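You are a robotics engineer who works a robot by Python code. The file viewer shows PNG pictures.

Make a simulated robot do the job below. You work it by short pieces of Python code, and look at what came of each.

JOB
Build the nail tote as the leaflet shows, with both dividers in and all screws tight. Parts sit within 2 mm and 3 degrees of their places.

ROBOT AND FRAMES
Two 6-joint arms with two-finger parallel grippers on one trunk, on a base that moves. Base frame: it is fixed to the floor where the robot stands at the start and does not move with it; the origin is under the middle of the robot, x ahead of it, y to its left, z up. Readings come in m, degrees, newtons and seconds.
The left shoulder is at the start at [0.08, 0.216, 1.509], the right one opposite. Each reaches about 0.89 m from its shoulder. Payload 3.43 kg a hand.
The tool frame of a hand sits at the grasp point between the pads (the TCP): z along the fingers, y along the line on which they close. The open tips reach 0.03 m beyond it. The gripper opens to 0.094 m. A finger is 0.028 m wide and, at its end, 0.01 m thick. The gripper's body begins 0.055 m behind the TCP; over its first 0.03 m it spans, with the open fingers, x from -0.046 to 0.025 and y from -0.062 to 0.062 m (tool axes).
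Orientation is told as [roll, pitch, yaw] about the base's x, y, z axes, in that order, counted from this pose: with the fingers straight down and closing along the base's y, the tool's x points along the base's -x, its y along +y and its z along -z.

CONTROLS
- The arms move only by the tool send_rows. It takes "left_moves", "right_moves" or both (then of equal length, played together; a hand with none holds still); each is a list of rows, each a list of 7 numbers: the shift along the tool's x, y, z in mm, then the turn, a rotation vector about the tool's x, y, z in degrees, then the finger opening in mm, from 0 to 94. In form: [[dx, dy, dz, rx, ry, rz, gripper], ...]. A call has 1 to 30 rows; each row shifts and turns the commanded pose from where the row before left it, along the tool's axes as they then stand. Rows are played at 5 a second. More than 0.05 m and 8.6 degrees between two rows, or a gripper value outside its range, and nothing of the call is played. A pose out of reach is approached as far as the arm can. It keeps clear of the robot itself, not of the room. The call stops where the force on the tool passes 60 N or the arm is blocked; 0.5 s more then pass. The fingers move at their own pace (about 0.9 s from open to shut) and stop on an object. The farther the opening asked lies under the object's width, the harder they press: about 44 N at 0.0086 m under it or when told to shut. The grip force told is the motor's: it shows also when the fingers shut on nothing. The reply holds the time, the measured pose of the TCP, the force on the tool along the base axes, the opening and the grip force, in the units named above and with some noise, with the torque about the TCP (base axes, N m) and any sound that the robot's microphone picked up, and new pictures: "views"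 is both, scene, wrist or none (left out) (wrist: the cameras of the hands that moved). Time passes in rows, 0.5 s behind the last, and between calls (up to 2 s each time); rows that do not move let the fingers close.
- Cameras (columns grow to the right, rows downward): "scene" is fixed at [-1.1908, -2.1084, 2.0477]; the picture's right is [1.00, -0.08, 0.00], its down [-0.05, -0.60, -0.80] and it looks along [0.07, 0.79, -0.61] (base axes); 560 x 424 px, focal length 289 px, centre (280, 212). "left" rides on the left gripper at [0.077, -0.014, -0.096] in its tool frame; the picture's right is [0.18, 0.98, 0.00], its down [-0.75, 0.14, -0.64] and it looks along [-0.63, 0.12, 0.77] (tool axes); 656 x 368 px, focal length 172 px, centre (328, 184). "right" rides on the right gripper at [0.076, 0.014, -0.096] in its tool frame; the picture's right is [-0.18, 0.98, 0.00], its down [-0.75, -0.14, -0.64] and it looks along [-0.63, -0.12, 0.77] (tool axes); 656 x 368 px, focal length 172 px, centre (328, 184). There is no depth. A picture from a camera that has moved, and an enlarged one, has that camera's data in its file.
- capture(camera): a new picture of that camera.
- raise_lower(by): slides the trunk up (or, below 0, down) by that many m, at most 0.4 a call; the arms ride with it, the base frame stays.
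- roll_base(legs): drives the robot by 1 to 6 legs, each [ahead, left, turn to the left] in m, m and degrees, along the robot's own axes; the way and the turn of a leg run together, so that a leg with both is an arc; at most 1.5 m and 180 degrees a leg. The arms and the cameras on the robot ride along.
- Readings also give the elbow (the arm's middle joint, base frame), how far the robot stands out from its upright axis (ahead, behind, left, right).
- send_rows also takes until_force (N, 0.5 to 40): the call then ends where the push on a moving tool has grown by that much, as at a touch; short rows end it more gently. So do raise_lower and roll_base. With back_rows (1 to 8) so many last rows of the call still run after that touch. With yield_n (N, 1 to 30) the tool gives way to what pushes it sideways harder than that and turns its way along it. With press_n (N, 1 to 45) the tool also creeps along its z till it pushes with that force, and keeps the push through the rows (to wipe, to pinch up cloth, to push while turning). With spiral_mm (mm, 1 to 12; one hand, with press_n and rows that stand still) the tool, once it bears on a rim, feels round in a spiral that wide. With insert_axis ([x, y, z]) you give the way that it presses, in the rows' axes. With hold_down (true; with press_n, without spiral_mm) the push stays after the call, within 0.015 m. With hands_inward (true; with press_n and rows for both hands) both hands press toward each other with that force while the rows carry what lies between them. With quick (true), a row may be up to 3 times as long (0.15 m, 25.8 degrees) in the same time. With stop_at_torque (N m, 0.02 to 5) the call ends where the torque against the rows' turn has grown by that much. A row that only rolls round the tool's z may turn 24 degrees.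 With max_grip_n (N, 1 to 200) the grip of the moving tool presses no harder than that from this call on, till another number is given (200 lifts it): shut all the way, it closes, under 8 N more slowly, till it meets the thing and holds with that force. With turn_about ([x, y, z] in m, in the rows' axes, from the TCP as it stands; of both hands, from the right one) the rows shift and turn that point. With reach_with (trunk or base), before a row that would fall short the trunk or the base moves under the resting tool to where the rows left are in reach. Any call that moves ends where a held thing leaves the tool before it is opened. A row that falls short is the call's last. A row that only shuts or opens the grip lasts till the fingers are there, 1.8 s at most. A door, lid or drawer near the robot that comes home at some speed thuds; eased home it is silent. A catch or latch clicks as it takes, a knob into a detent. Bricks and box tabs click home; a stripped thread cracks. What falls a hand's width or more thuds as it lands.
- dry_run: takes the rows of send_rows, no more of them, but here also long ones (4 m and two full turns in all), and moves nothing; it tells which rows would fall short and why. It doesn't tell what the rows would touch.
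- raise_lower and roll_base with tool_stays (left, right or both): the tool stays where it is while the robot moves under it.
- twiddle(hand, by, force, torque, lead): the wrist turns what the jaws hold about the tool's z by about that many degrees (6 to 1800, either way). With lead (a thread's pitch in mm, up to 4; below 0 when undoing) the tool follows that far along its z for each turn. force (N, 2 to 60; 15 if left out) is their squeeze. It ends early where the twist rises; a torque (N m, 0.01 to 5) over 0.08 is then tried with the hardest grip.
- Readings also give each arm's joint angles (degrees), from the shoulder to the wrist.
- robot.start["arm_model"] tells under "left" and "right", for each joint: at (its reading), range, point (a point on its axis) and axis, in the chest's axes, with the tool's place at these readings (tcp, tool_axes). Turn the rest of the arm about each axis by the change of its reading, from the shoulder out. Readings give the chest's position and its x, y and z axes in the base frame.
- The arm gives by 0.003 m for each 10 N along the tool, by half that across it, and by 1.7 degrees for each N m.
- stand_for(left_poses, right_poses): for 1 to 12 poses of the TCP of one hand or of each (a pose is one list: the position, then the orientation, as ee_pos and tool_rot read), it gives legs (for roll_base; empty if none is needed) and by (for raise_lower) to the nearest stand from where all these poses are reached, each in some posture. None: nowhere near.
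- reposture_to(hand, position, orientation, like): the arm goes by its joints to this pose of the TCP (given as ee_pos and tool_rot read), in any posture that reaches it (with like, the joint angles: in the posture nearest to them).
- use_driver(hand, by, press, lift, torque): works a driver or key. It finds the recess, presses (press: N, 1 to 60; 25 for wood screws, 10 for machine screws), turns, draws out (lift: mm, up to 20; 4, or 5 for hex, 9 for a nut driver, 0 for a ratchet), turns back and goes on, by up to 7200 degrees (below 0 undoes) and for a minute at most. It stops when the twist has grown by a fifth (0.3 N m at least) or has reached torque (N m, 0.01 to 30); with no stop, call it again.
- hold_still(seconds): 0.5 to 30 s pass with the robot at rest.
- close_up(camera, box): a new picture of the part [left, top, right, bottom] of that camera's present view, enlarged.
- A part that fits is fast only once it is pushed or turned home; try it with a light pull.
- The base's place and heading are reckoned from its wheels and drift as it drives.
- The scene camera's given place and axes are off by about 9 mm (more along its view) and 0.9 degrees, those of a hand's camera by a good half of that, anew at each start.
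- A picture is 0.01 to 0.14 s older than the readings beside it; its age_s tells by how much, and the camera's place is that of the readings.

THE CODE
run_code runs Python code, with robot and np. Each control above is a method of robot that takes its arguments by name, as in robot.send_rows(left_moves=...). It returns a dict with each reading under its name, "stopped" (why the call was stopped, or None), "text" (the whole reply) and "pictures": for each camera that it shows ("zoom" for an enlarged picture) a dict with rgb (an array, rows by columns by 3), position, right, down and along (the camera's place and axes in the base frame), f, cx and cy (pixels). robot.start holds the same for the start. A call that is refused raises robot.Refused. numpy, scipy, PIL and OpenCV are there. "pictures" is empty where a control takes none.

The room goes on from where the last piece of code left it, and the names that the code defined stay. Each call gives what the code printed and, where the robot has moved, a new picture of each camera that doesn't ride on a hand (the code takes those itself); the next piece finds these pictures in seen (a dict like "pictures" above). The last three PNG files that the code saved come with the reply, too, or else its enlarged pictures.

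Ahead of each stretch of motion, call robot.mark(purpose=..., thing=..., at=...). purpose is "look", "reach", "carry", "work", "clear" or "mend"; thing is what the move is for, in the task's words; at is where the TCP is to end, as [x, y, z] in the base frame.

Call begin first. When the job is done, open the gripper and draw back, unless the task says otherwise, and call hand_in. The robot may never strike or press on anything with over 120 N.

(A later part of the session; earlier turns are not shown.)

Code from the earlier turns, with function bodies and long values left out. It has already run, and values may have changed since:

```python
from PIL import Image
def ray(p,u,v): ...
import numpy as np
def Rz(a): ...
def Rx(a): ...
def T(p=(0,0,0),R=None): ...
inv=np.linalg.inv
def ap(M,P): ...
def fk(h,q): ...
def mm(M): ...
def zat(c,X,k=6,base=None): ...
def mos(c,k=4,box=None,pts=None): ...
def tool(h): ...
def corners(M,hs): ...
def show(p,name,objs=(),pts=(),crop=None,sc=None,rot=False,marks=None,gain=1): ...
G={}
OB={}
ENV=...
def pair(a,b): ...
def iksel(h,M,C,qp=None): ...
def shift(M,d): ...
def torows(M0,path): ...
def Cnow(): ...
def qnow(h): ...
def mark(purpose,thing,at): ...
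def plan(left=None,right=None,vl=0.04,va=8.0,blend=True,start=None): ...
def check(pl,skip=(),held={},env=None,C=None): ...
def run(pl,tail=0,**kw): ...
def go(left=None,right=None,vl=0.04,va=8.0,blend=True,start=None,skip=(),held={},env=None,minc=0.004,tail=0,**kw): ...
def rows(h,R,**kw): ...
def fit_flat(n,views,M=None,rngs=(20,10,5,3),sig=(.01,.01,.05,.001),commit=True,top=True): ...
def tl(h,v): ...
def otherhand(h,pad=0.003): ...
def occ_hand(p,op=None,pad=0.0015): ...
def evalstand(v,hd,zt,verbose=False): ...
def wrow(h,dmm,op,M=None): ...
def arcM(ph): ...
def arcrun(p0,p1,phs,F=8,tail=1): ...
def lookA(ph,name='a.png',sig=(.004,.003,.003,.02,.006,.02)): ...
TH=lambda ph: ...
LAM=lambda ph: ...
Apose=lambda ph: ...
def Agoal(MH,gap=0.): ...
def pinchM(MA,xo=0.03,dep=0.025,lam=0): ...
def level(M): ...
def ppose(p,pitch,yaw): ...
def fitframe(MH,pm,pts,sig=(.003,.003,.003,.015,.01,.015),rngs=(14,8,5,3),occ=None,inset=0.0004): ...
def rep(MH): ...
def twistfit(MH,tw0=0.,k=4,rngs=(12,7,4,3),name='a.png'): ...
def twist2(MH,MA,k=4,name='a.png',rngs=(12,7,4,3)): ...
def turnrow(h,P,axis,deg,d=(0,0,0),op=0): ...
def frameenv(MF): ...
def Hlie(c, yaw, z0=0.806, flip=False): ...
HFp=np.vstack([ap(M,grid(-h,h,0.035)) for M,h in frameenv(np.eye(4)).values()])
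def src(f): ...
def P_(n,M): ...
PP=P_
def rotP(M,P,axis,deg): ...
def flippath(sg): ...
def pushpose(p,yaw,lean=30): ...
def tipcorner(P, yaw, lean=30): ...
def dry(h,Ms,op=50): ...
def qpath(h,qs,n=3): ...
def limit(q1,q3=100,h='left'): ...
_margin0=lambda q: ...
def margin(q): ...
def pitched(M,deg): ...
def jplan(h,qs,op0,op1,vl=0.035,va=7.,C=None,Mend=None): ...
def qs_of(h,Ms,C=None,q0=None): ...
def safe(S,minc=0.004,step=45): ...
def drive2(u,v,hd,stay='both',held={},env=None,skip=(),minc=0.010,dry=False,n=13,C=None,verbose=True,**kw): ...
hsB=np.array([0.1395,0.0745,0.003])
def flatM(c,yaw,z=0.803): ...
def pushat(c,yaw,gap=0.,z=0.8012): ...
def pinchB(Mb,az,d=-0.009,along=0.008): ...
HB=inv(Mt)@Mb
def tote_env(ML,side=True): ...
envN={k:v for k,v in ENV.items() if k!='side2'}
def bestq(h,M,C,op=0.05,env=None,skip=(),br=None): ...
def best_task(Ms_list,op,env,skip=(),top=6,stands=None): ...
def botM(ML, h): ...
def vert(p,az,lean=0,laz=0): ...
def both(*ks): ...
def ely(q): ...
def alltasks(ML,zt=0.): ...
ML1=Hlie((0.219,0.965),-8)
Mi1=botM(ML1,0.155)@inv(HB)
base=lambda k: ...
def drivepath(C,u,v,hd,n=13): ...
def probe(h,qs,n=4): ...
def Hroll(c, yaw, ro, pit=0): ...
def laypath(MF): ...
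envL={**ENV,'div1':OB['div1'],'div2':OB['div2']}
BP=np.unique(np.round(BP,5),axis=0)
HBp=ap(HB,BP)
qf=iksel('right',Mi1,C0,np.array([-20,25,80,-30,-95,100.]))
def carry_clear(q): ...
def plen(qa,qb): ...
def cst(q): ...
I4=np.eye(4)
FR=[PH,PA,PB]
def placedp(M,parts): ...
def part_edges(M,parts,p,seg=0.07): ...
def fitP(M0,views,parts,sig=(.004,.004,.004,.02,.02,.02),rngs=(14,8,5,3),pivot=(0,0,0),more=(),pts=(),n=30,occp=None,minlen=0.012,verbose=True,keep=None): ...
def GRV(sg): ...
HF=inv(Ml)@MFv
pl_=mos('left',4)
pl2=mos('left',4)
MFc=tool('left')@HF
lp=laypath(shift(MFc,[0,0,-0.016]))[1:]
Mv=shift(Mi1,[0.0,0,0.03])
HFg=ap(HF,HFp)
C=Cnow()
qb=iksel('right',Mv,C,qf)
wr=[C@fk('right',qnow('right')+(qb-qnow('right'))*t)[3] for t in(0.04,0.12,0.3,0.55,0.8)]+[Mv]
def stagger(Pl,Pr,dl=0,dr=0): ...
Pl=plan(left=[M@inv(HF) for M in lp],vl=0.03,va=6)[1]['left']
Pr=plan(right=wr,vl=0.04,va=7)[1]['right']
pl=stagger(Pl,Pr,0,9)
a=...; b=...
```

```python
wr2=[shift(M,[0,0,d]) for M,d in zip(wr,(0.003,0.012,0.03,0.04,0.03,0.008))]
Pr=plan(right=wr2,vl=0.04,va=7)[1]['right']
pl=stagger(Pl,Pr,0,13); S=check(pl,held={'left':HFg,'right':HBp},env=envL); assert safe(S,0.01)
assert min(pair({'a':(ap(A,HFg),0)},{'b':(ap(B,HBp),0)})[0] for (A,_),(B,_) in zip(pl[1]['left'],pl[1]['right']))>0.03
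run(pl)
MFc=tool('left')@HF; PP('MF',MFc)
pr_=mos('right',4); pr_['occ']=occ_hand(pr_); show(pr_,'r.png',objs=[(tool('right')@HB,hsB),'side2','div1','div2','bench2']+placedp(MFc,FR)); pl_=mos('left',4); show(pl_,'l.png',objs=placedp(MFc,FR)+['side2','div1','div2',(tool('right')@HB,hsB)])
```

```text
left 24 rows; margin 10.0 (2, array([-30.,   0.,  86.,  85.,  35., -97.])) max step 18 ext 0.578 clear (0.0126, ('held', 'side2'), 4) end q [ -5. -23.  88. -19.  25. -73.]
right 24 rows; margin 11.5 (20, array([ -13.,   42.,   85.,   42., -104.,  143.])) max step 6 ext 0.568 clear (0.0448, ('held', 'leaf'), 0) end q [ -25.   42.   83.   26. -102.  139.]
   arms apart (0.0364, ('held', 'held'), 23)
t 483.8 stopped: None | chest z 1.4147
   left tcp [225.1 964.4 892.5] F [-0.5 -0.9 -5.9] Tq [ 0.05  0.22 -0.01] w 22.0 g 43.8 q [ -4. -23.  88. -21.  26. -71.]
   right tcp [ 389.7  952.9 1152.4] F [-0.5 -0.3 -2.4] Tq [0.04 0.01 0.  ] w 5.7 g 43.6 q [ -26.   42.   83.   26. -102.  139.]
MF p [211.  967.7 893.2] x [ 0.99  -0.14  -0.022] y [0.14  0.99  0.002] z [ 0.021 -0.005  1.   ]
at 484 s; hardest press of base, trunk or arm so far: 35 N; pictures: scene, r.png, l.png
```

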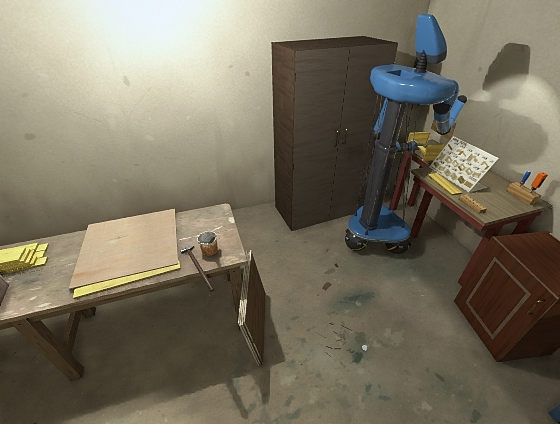

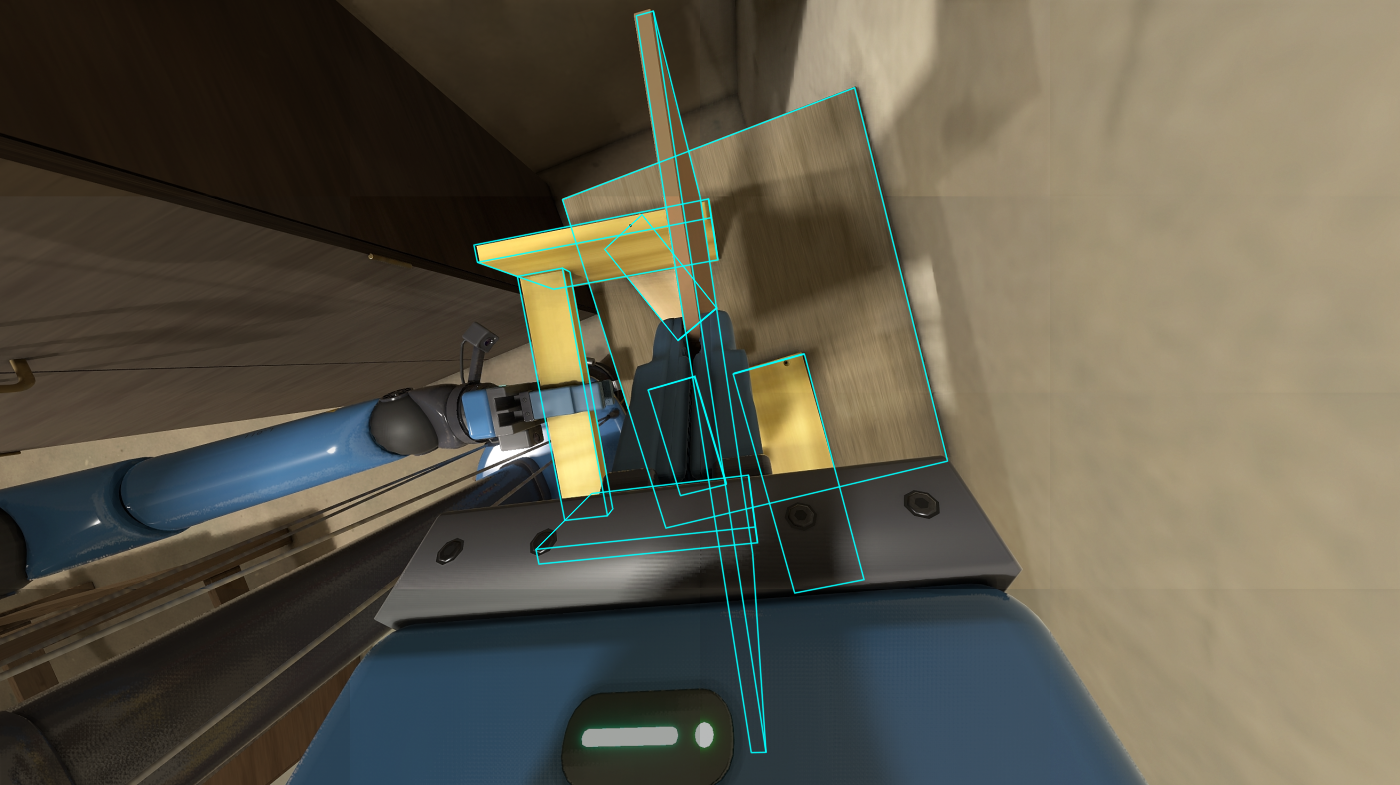

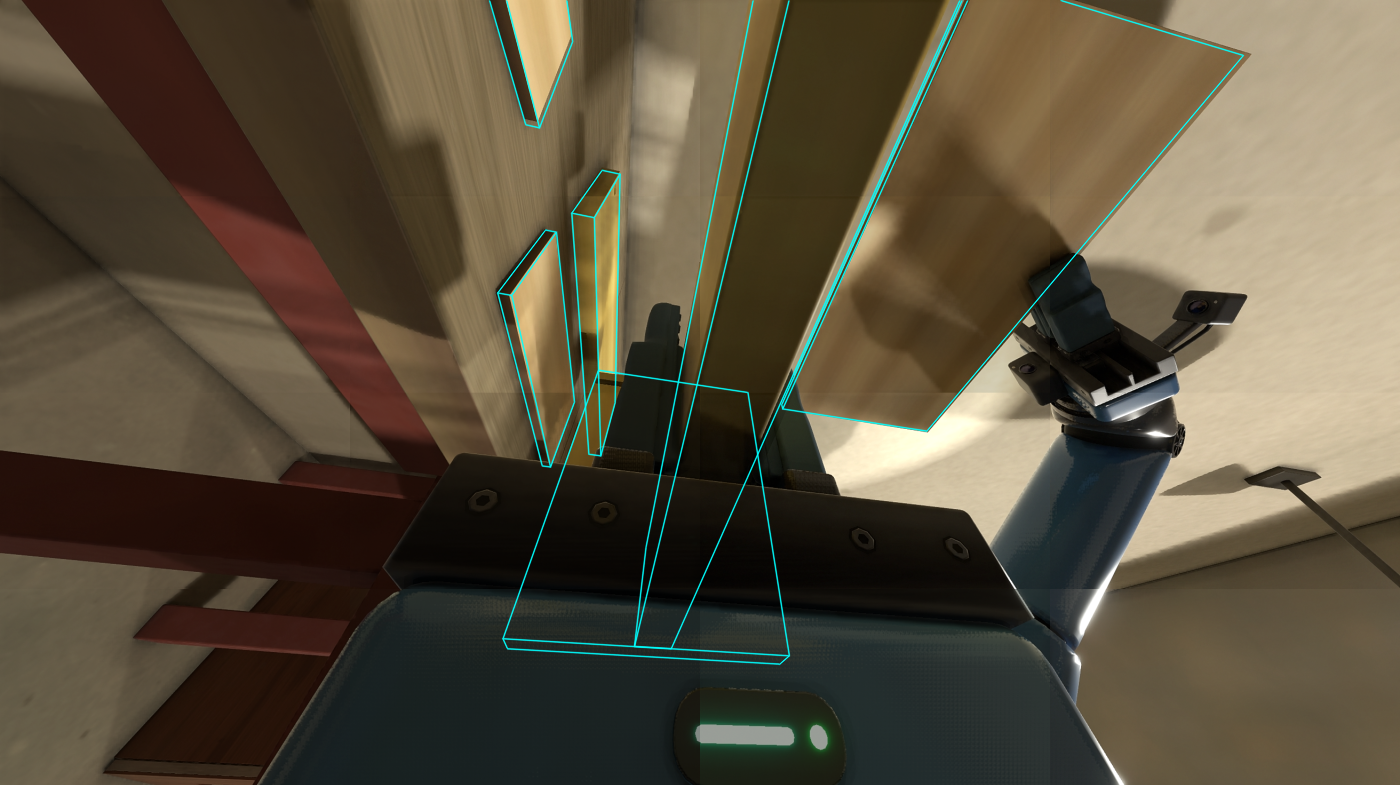

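```python
pl_['occ']=occ_hand(pl_)+placedp(MFc,FR); pr_['occ']=occ_hand(pr_)+placedp(MFc,FR)+[(tool('right')@HB,hsB+0.001)]
for n in('side2','div1','div2'): fit_flat(n,[pl_,pr_],commit=False,top=False,rngs=(6,4,3),sig=(.003,.003,.01,.001))
k=pl_['rgb'].shape[1]/1400; Mt=tool('right')
for u,v in((1008,362),(1030,352),(1060,380),(1038,405),(1172,315),(1245,295)):
    d=Mt[:3,:3].T@ray(pl_,u*k,v*k); c=ap(inv(Mt),pl_['position']); print(np.round((c+d*(0-c[1])/d[1])*1000), np.round((c+d*(-0.02-c[1])/d[1])*1000))
z=zat('left',ap(Mt,[0,0,-0.07]),4); show(z,'l.png',gain=1.6)
MFv=fitP(MFc,[pr_],FR,sig=(.003,.003,.003,.01,.01,.01),rngs=(6,4,3)) if False else None
pr_['occ']=occ_hand(pr_)+[(tool('right')@HB,hsB+0.001)]+otherhand('left')
MFv=fitP(MFc,[pr_],FR,sig=(.003,.003,.003,.01,.01,.01),rngs=(6,4,3),more=GRV(1)); show(pr_,'r.png',objs=placedp(MFv,FR),crop=(800,300,1500,1000),sc=1.3)
```

```text
fit n 137 median px 0.22 inliers 0.99
side2 [433.87 789.9  807.81   0.     0.     0.38] moved [-0.65  2.41  0.87  0.31] sd [0.12 0.06 0.05 0.04]
fit n 28 median px 0.25 inliers 0.96
div1 [ 335.52 1079.35  802.89    0.      0.     22.63] moved [ 0.03 -1.07  0.24 -0.11] sd [0.18 0.37 0.23 0.1 ]
fit n 118 median px 0.27 inliers 0.92
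div2 [305.85 876.2  803.74   0.     0.    -0.13] moved [-3.28  2.21  0.11  0.74] sd [0.17 0.12 0.06 0.08]
[-46.   0. -44.] [-50. -20. -20.]
[-30.   0. -46.] [-35. -20. -22.]
[-20.   0. -97.] [-26. -20. -69.]
[ -43.    0. -116.] [-47. -20. -87.]
[ 57.   0. -84.] [ 45. -20. -57.]
[  96.    0. -100.] [ 81. -20. -72.]
fit n 431 median px 0.16 inliers 0.87
  delta [ 0.91 -1.01 -0.61 -0.25  0.19 -0.04] sd [0.05 0.04 0.1  0.02 0.04 0.02]
at 484 s; hardest press of base, trunk or arm so far: 35 N; pictures: l.png, r.png
```

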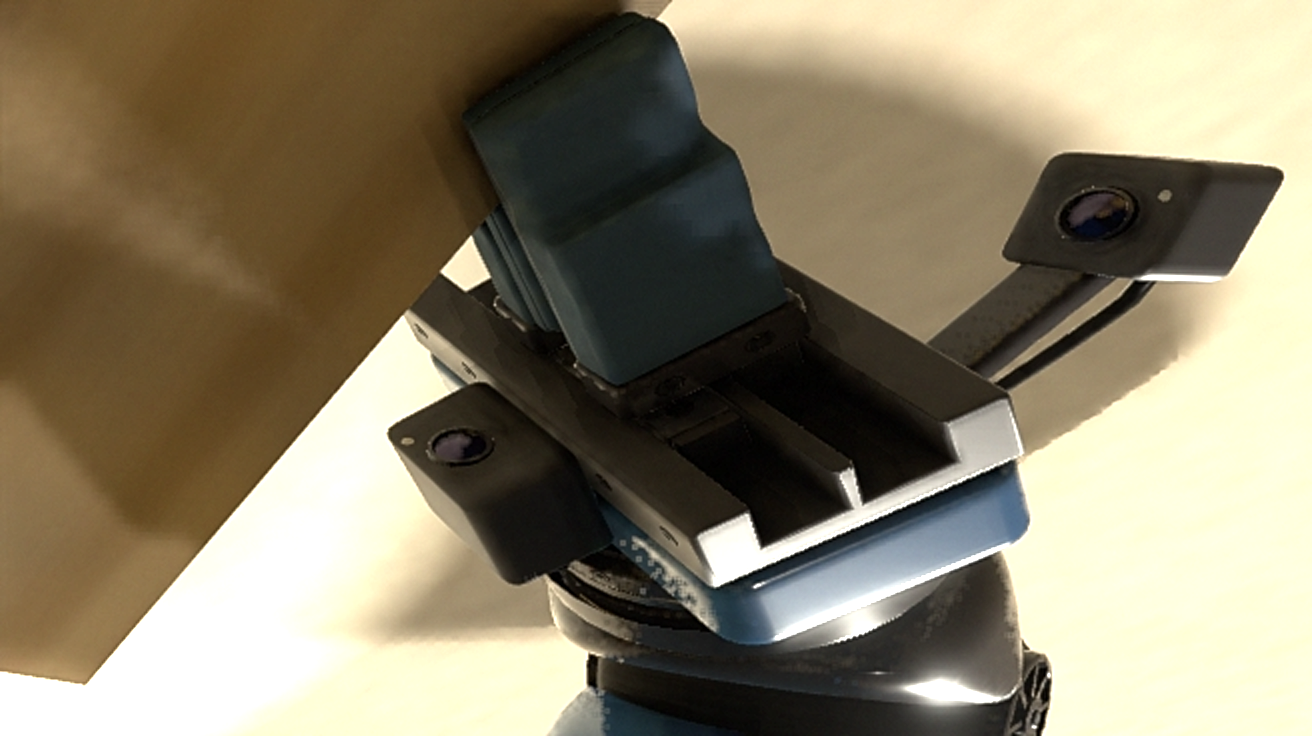

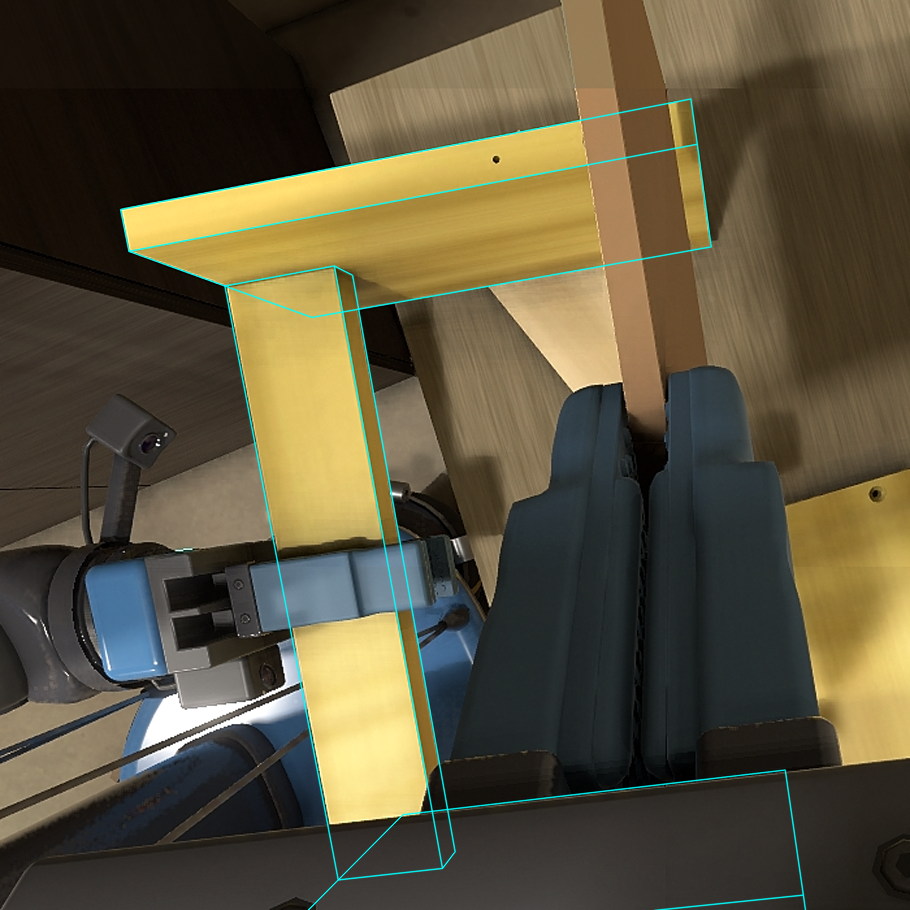

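```python
setob_=lambda n,u,v,yaw:OB.__setitem__(n,(T((u,v,OB[n][0][2,3]),Rz(yaw)),OB[n][1]))
setob_('side2',0.4339,0.7899,0.4); setob_('div1',0.3355,1.0794,22.6); setob_('div2',0.3059,0.8762,-0.1)
ML1=Hlie((0.221,0.967),-8); HFi=inv(HF)
Pa=Hroll((0.215,0.964,0.8847),-8,0,1.3); Pb=Hroll((0.2655,0.961,0.8847),-8,0,1.3)
mark('work','side board in the way',Pb@HFi)
go(left=[Pa@HFi,Pb@HFi],vl=0.009,va=3,held={'left':HFg},env={k:v for k,v in envL.items() if k!='side2'},minc=0.002,blend=False)
MFc=tool('left')@HF; PP('MF',MFc)
pl_=mos('left',4); pr_=mos('right',4); pl_['occ']=occ_hand(pl_)+placedp(MFc,FR); pr_['occ']=occ_hand(pr_)+placedp(MFc,FR)+[(tool('right')@HB,hsB+0.001)]
setob_('side2',0.475,0.79,-1.5)
show(pr_,'r.png',objs=['side2','div1','div2']+placedp(MFc,FR),crop=(800,300,1800,1000),sc=1.3); show(pl_,'l.png',objs=['side2','div1','div2'],crop=(700,0,1500,1000),sc=0.9)
```

```text
left 8 rows; margin 17.6 (7, array([ -6., -15.,  80., -16.,  24., -76.])) max step 3 ext 0.568 clear (0.0055, ('held', 'div2'), 1) end q [ -6. -15.  80. -16.  24. -76.]
   arms apart (0.1763, ('held', 'fore'), 0)
t 485.7 stopped: None | chest z 1.4146
   left tcp [280.2 957.7 883.8] F [ 0.4 -0.7 -6.2] Tq [ 0.03  0.3  -0.03] w 22.0 g 43.8 q [ -6. -15.  80. -17.  24. -74.]
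MF p [266.2 961.1 884.5] x [ 0.99  -0.141 -0.025] y [0.141 0.99  0.002] z [ 0.024 -0.006  1.   ]
at 486 s; hardest press of base, trunk or arm so far: 35 N; pictures: scene, r.png, l.png
```

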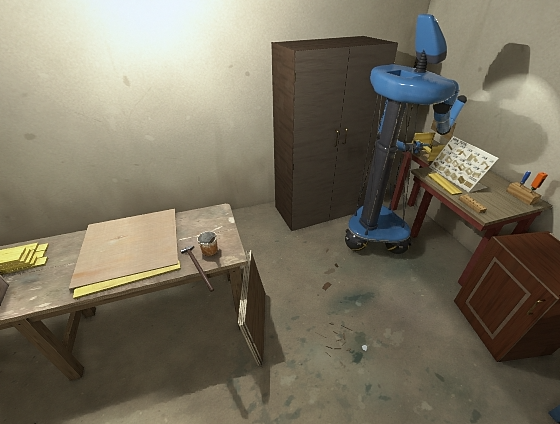

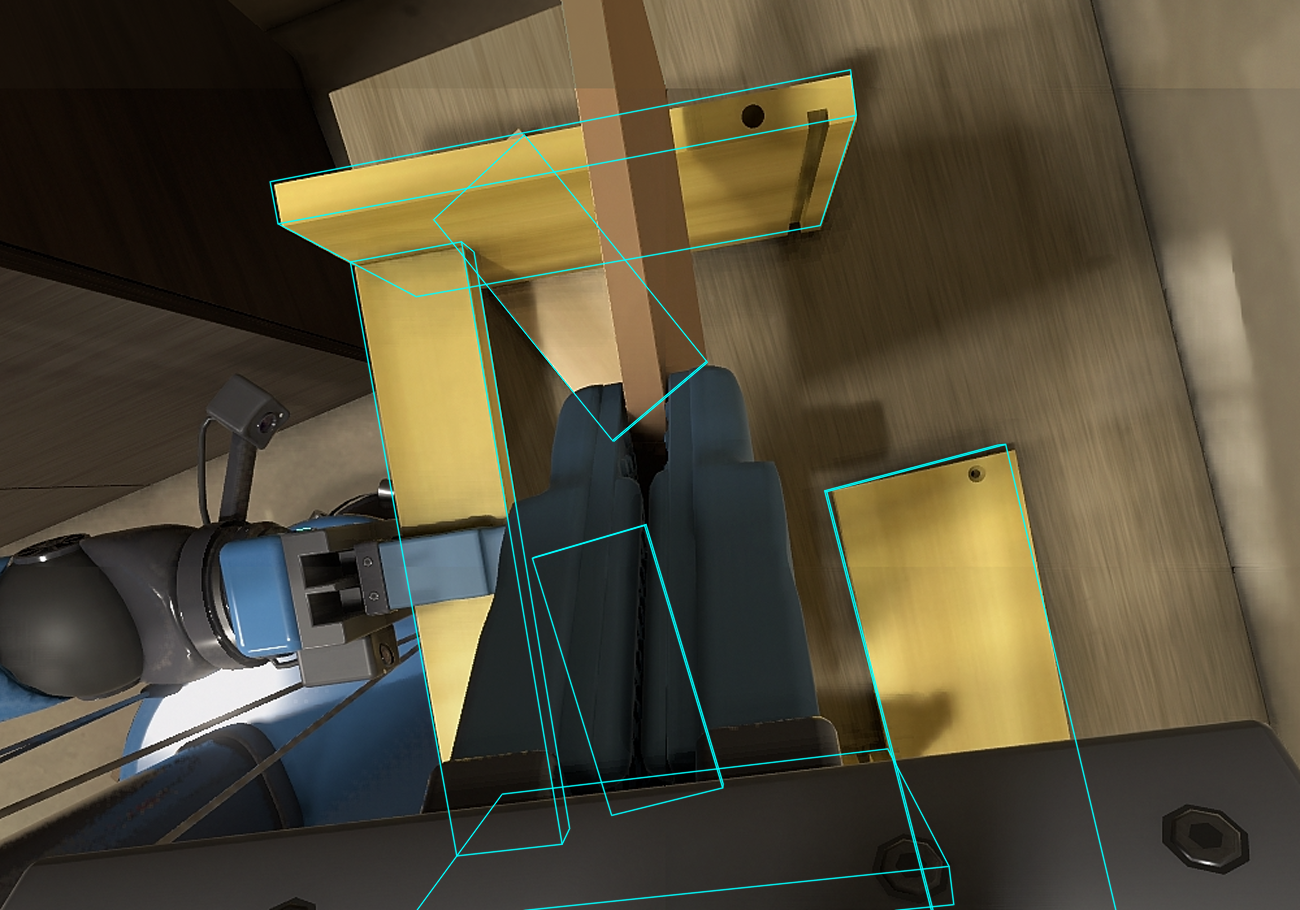

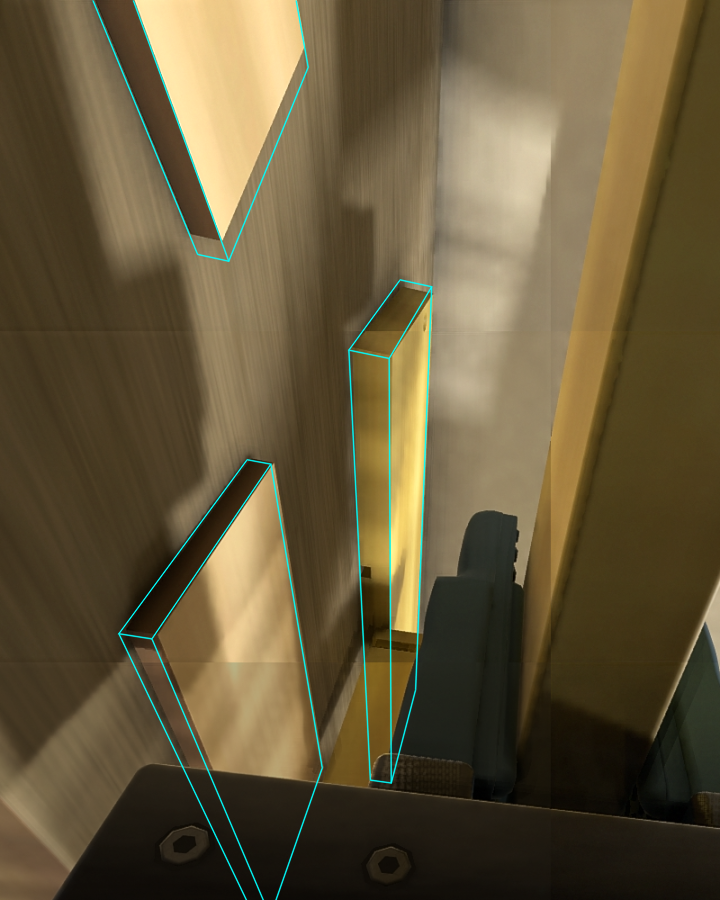

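```python
fit_flat('side2',[pl_,pr_],top=False,rngs=(14,8,4,3),sig=(.004,.004,.04,.001))
fit_flat('div1',[pl_,pr_],top=False,rngs=(16,8,4,3),sig=(.004,.004,.02,.001)); fit_flat('div2',[pl_],top=False,rngs=(8,4,3),sig=(.003,.003,.02,.001))
print('div1 corners in frame',np.round(ap(inv(ML1),corners(*OB['div1'])[1::2])*1000,1)); print('div2',np.round(ap(inv(ML1),corners(*OB['div2'])[1::2])*1000,1))
ENV['side2']=OB['side2']
mark('carry','frame of handle and ends',ML1@HFi)
go(left=[Hroll((0.232,0.966,0.8825),-8,0,0.6)@HFi,shift(ML1,[0,0,0.0035])@HFi],vl=0.014,va=3,held={'left':HFg},env=envN,minc=0.002)
PP('MF',tool('left')@HF)
rows('left',[wrow('left',(0,0,-2),0),wrow('left',(0,0,-1.5),0),wrow('left',(0,0,-1.5),0),wrow('left',(0,0,-1.5),0)],until_force=7)
MFc=tool('left')@HF; PP('MF',MFc)
```

```text
fit n 170 median px 0.26 inliers 0.97
side2 [472.51 788.07 807.72   0.     0.    -3.85] moved [-2.49 -1.93 -2.35  0.22] sd [0.1  0.04 0.05 0.03]
fit n 41 median px 0.06 inliers 0.98
div1 [ 334.04 1083.32  803.19    0.      0.     22.49] moved [-1.46  3.92 -0.11  0.19] sd [0.12 0.08 0.1  0.07]
fit n 71 median px 0.23 inliers 0.94
div2 [307.58 875.58 803.07   0.     0.    -0.16] moved [ 1.68 -0.62 -0.06  0.07] sd [0.19 0.14 0.06 0.1 ]
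div1 corners in frame [[106.   50.5 -69.8]
 [ 30.4 178.9 -69.8]
 [161.1  83.  -69.8]
 [ 85.5 211.4 -69.8]]
div2 [[  76.9 -156.7  -69.9]
 [  56.6   -9.   -69.9]
 [ 140.3 -147.9  -69.9]
 [ 120.    -0.3  -69.9]]
left 5 rows; margin 17.7 (0, array([ -6., -16.,  81., -17.,  24., -75.])) max step 2 ext 0.566 clear (0.0095, ('held', 'b2'), 4) end q [ -5. -21.  82. -17.  29. -75.]
   arms apart (0.1853, ('held', 'fore'), 2)
t 487.7 stopped: None | chest z 1.4146
   left tcp [235.4 964.1 878.2] F [ 0.4 -0.3 -5.8] Tq [0.01 0.25 0.05] w 22.0 g 43.4 q [ -5. -20.  82. -18.  29. -74.]
MF p [221.3 967.4 878.7] x [ 0.99  -0.14  -0.006] y [ 0.14   0.99  -0.006] z [0.007 0.006 1.   ]
t 489.1 stopped: stopped in row 4 (left hand): the force on the tool changed by as much as was asked; the commanded pose now lies on the row's line, as far along as the tool got | chest z 1.4142
   left tcp [235.7 963.4 876.7] F [ 0.3  0.4 -1.8] Tq [-0.02  0.06 -0.09] w 22.0 g 44.2 q [ -4. -20.  81. -17.  30. -75.]
   > stopped in row 4 (left hand): the force on the tool changed by as much as was asked; the commanded pose now lies on the row's line, as far along as the tool got
MF p [221.6 966.7 877. ] x [ 0.99  -0.141  0.005] y [0.141 0.99  0.001] z [-0.005 -0.001  1.   ]
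at 489 s; hardest press of base, trunk or arm so far: 35 N; pictures: scene
```

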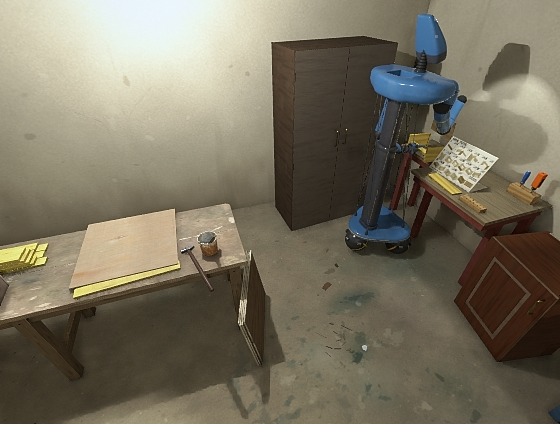

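```python
def look_bot(MFi,Mbi,left=True,rn=(8,5,3)):
    pr=mos('right',4); Mt=pr['WO']@pr['toolO']
    pr['occ']=occ_hand(pr)+[(Mbi,hsB+0.0012)]+otherhand('left')
    MFv=fitP(MFi,[pr],FR,sig=(.003,.003,.003,.01,.01,.01),rngs=rn,more=GRV(1))
    pl=None
    if left:
        pl=mos('left',4); pl['occ']=occ_hand(pl)+otherhand('right')+placedp(MFv,FR)
    return pr,pl,MFv
Mbi=tool('right')@HB
pr_,pl_,MFv=look_bot(MFc,Mbi); PP('MFv',MFv)
pr2=dict(pr_); pr2['occ']=occ_hand(pr_)
Mb1=fitP(Mbi,[pr2],[(I4,hsB)],sig=(.001,.001,.001,.005,.005,.005),rngs=(6,4,3)); show(pr_,'r.png',objs=[(Mb1,hsB)],crop=(1100,0,1500,700),sc=1.3,marks=G['marks'][id(pr2)])
Mb2=fitP(Mbi,[pl_],[(I4,hsB)],sig=(.003,.003,.003,.01,.01,.01),rngs=(10,6,4,3))
rel=lambda MF,Mb:np.round(ap(inv(MF)@Mb,[[.1395,.0745,0],[-.1395,.0745,0],[.1395,-.0745,0],[-.1395,-.0745,0]])*1000,1).tolist()
print('kin  ',rel(MFv,Mbi)); print('right',rel(MFv,Mb1)); print('left ',rel(tool('left')@HF,Mb2))
show(pl_,'l.png',objs=[(Mb2,hsB)]+placedp(tool('left')@HF,FR))
```

```text
fit n 494 median px 0.11 inliers 0.96
  delta [ 0.64 -1.28 -0.75 -0.14  0.05  0.01] sd [0.05 0.04 0.1  0.02 0.03 0.02] 
MFv p [222.  965.4 876.2] x [ 0.99  -0.14   0.004] y [ 0.14   0.99  -0.001] z [-0.004  0.001  1.   ]
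fit n 127 median px 0.17 inliers 0.95
  delta [ 3.    0.87  0.02 -0.41 -0.24  0.47] sd [0.53 0.48 0.07 0.02 0.04 0.21] 
fit n 268 median px 0.07 inliers 1.00
  delta [ 0.62  0.84  1.68 -0.27 -0.2  -0.09] sd [0.04 0.05 0.07 0.03 0.03 0.02] 
kin   [[167.1, 139.5, 116.0], [168.2, -139.5, 116.4], [168.2, 139.7, 265.0], [169.3, -139.3, 265.4]]
right [[167.0, 141.9, 114.0], [169.3, -137.1, 116.7], [167.1, 143.3, 263.0], [169.3, -135.7, 265.7]]
left  [[166.0, 139.2, 114.1], [168.1, -139.8, 114.8], [166.6, 139.6, 263.1], [168.7, -139.4, 263.8]]
at 489 s; hardest press of base, trunk or arm so far: 35 N; pictures: r.png, l.png
```

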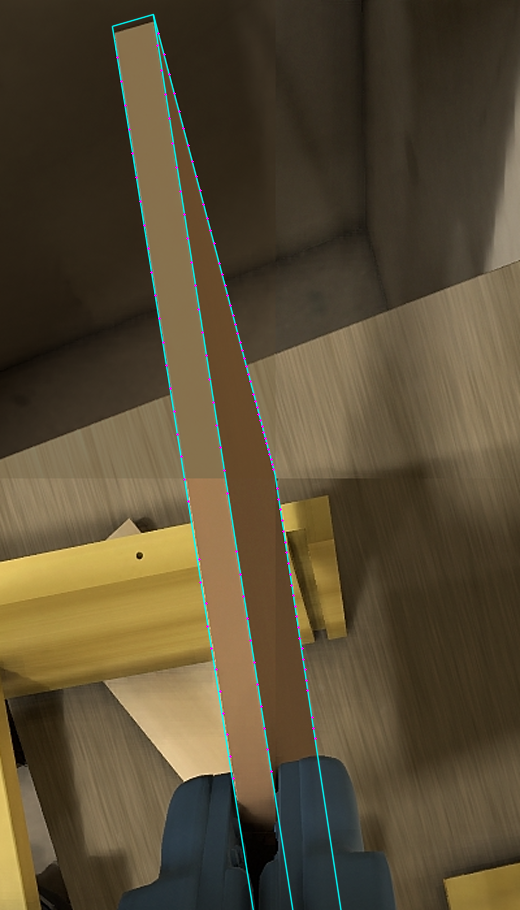

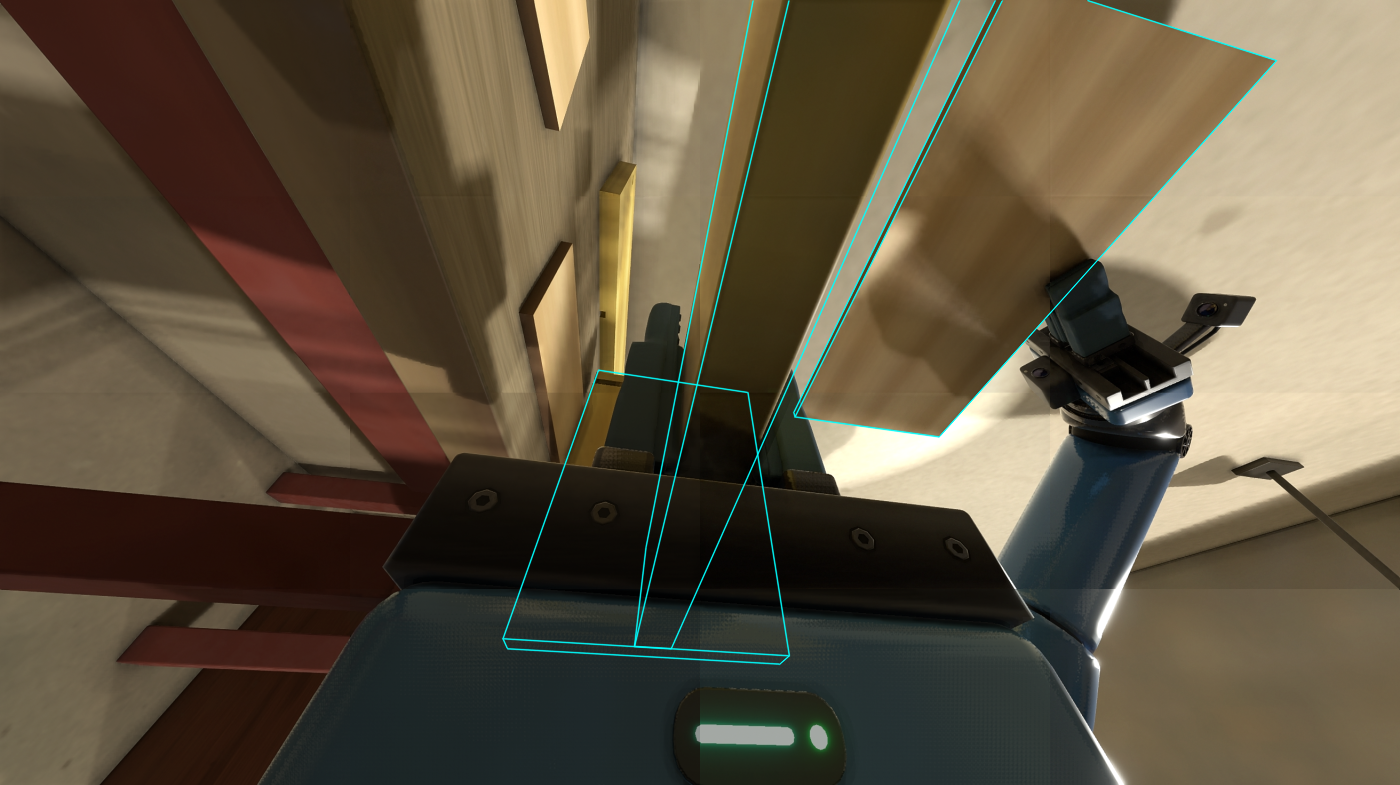

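```python
def kabsch(A,B):
    A=np.array(A,float);B=np.array(B,float); a,b=A.mean(0),B.mean(0); U,_,V=np.linalg.svd((B-b).T@(A-a)); R=U@np.diag([1,1,np.linalg.det(U@V)])@V; return T(b-R@a,R)
CB=np.array([[.1395,.0745,0],[-.1395,.0745,0],[.1395,-.0745,0],[-.1395,-.0745,0]])
Mbf=kabsch(CB,np.array([[167.0,139.3,114.2],[169.2,-139.7,114.9],[167.2,139.7,263.2],[169.4,-139.3,263.9]])/1000)
Mt=pr_['WO']@pr_['toolO']; HB=inv(Mt)@MFv@Mbf; HBp=ap(HB,BP); print(mm(HB))
def botgoal(zl,tilt,x=0.172,yl=0.1395):
    M=botM(I4,0); M=T(R=Rx(-tilt))@M; return shift(M,np.array([x,yl,zl])-ap(M,CB[0]))
print(np.round(ap(botgoal(0.073,0.7),CB)*1000,1))
Mg_=MFv@botgoal(0.073,0.7)@inv(HB)
mark('carry','bottom panel',MFv@botgoal(-0.076,0)@inv(HB))
go(right=[shift(Mg_,[0,0,0.012]),Mg_],vl=0.015,va=3,start={'right':Mt},env=envN,blend=False)
Mbi=tool('right')@HB; pr_,pl_,MFv=look_bot(MFv,Mbi); Mbi=pr_['WO']@pr_['toolO']@HB
print('kin  ',rel(MFv,Mbi))
Mb2=fitP(Mbi,[pl_],[(I4,hsB)],sig=(.003,.003,.003,.01,.01,.01),rngs=(10,6,4,3)); print('left ',rel(pl_['WO']@pl_['toolO']@HF,Mb2))
z=zat('right',ap(MFv,[0.172,0.137,0.07]),6); show(z,'r.png',gain=1.3)
```

```text
[-56.75   0.05  66.    86.99 -26.54  26.28]
[[ 172.   139.5   73. ]
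 [ 172.  -139.5   76.4]
 [ 172.   141.3  222. ]
 [ 172.  -137.7  225.4]]
right 4 rows; margin 14.3 (0, array([ -26.,   42.,   82.,   26., -101.,  139.])) max step 2 ext 0.571 clear (0.106, ('fore', 'leaf'), 3) end q [-26.  40.  79.  25. -97. 137.]
   arms apart (0.2264, ('fing', 'fing'), 3)
t 490.3 stopped: None | chest z 1.4143
   right tcp [ 393.6  953.6 1111.8] F [-0.3  0.3 -1.7] Tq [ 0.03 -0.04 -0.01] w 5.7 g 44.1 q [-26.  40.  79.  26. -96. 137.]
fit n 469 median px 0.16 inliers 0.85
  delta [-0.08 -0.41  0.49  0.05  0.11  0.1 ] sd [0.04 0.04 0.09 0.02 0.03 0.02] 
kin   [[171.8, 139.9, 72.6], [171.8, -139.1, 75.3], [171.8, 141.4, 221.6], [171.8, -137.6, 224.3]]
fit n 109 median px 0.02 inliers 1.00
  delta [ 0.7  -0.59  1.6   0.06  0.08 -0.02] sd [0.11 0.13 0.15 0.15 0.07 0.06] 
left  [[170.8, 139.4, 72.3], [170.9, -139.6, 75.4], [171.3, 141.0, 221.3], [171.5, -137.9, 224.4]]
at 490 s; hardest press of base, trunk or arm so far: 35 N; pictures: scene, r.png
```

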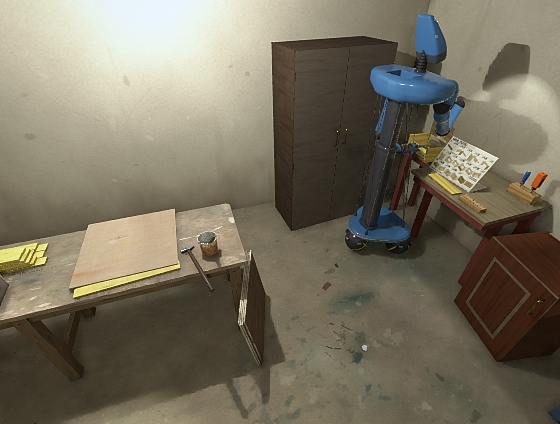

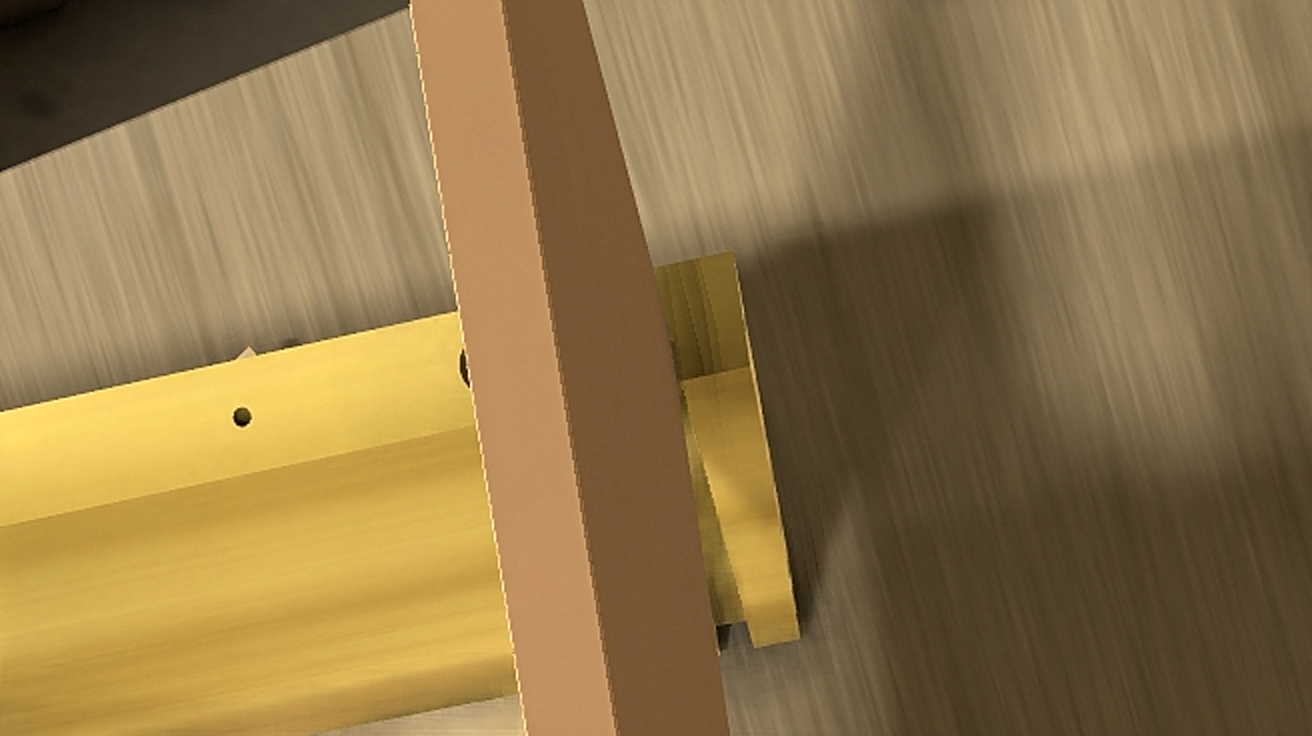

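```python
def frow(h,MF,dmm,op,M=None): return wrow(h,MF[:3,:3]@np.array(dmm,float),op,M)
M=tool('right')
rows('right',[frow('right',MFv,(0,-0.4,-1.5),0,M)]+[frow('right',MFv,(0,0,-1.5),0,M)]*7,until_force=4)
print(rel(MFv,tool('right')@HB))
z=zat('right',ap(MFv,[0.172,0.137,0.07]),6); show(z,'r.png',gain=1.3); print(G['last']['left_force'] if 'left_force' in G['last'] else '')
```

```text
t 493.0 stopped: None | chest z 1.4143
   right tcp [ 392.6  954.5 1101.4] F [ 0.4  0.1 -2.7] Tq [ 0.02 -0.05  0.04] w 5.7 g 44.4 q [-26.  39.  78.  26. -95. 136.]
[[170.7, 140.7, 62.2], [170.2, -138.3, 64.9], [170.9, 142.2, 211.2], [170.4, -136.8, 213.9]]
[0.4, 0.3, -2.7]
at 493 s; hardest press of base, trunk or arm so far: 35 N; pictures: scene, r.png
```

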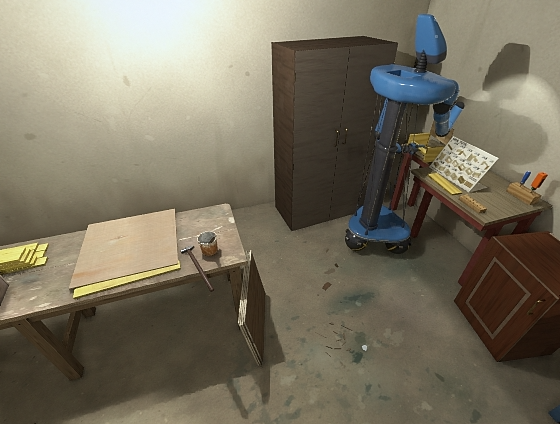

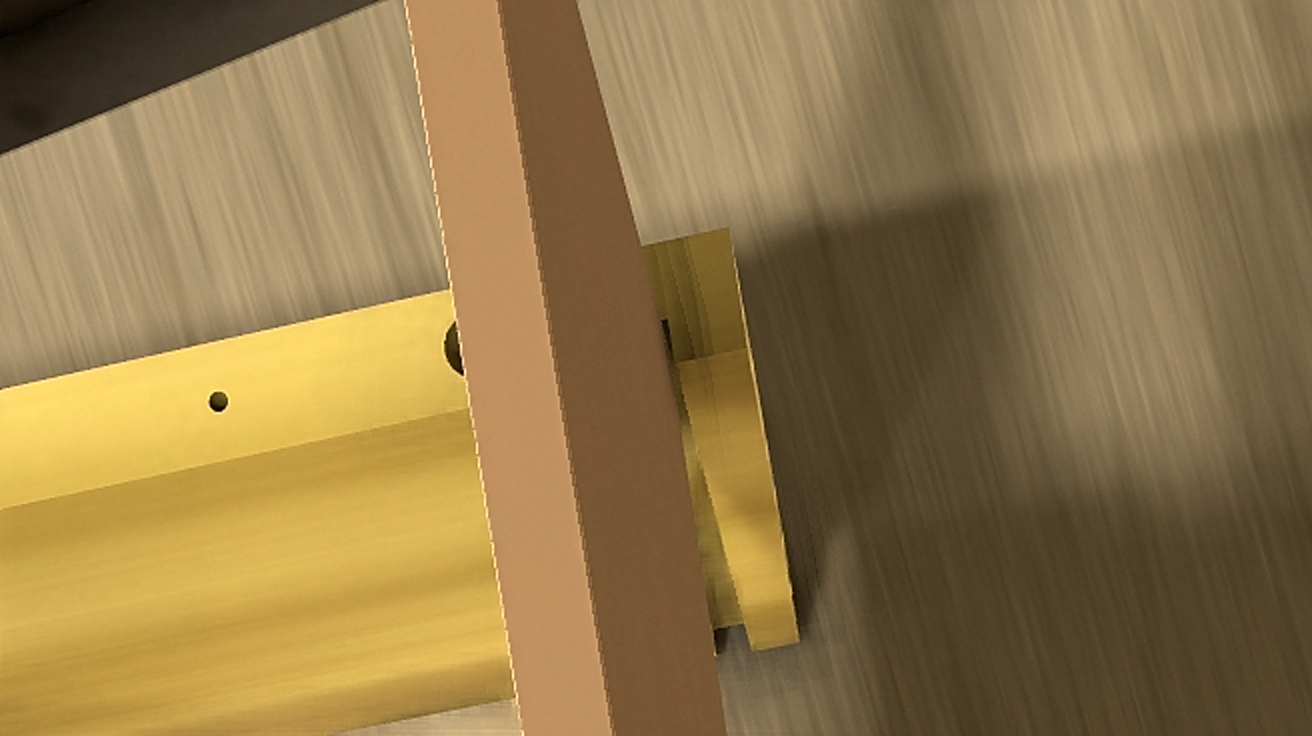

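```python
M=tool('right'); Pc=ap(M@HB,[0,0.0745,0]); dn=-MFv[:3,2]
M1=shift(rotP(M,Pc,MFv[:3,0],0.56),dn*0.004)
path=[(M1,0)]+[(shift(M1,dn*d),0) for d in list(np.linspace(0.008,0.128,16))+[0.131,0.134,0.136,0.138,0.140]]
r=rows('right',torows(M,path),until_force=5)
print(rel(MFv,tool('right')@HB))
pr_=mos('right',4); show(pr_,'r.png',gain=1.1); pl_=mos('left',4); show(pl_,'l.png',gain=1.2)
```

```text
t 500.0 stopped: stopped in row 22 (right hand): the force on the tool changed by as much as was asked; the commanded pose now lies on the row's line, as far along as the tool got | chest z 1.4142
   right tcp [393.4 952.  961. ] F [-0.4 -0.5 -1.2] Tq [-0.09  0.04 -0.02] w 5.7 g 43.4 q [-25.  34.  61.  27. -75. 126.]
   > stopped in row 22 (right hand): the force on the tool changed by as much as was asked; the commanded pose now lies on the row's line, as far along as the tool got
[[171.7, 139.4, -77.3], [171.6, -139.6, -76.6], [171.6, 139.8, 71.7], [171.5, -139.2, 72.4]]
at 500 s; hardest press of base, trunk or arm so far: 35 N; pictures: scene, r.png, l.png
```

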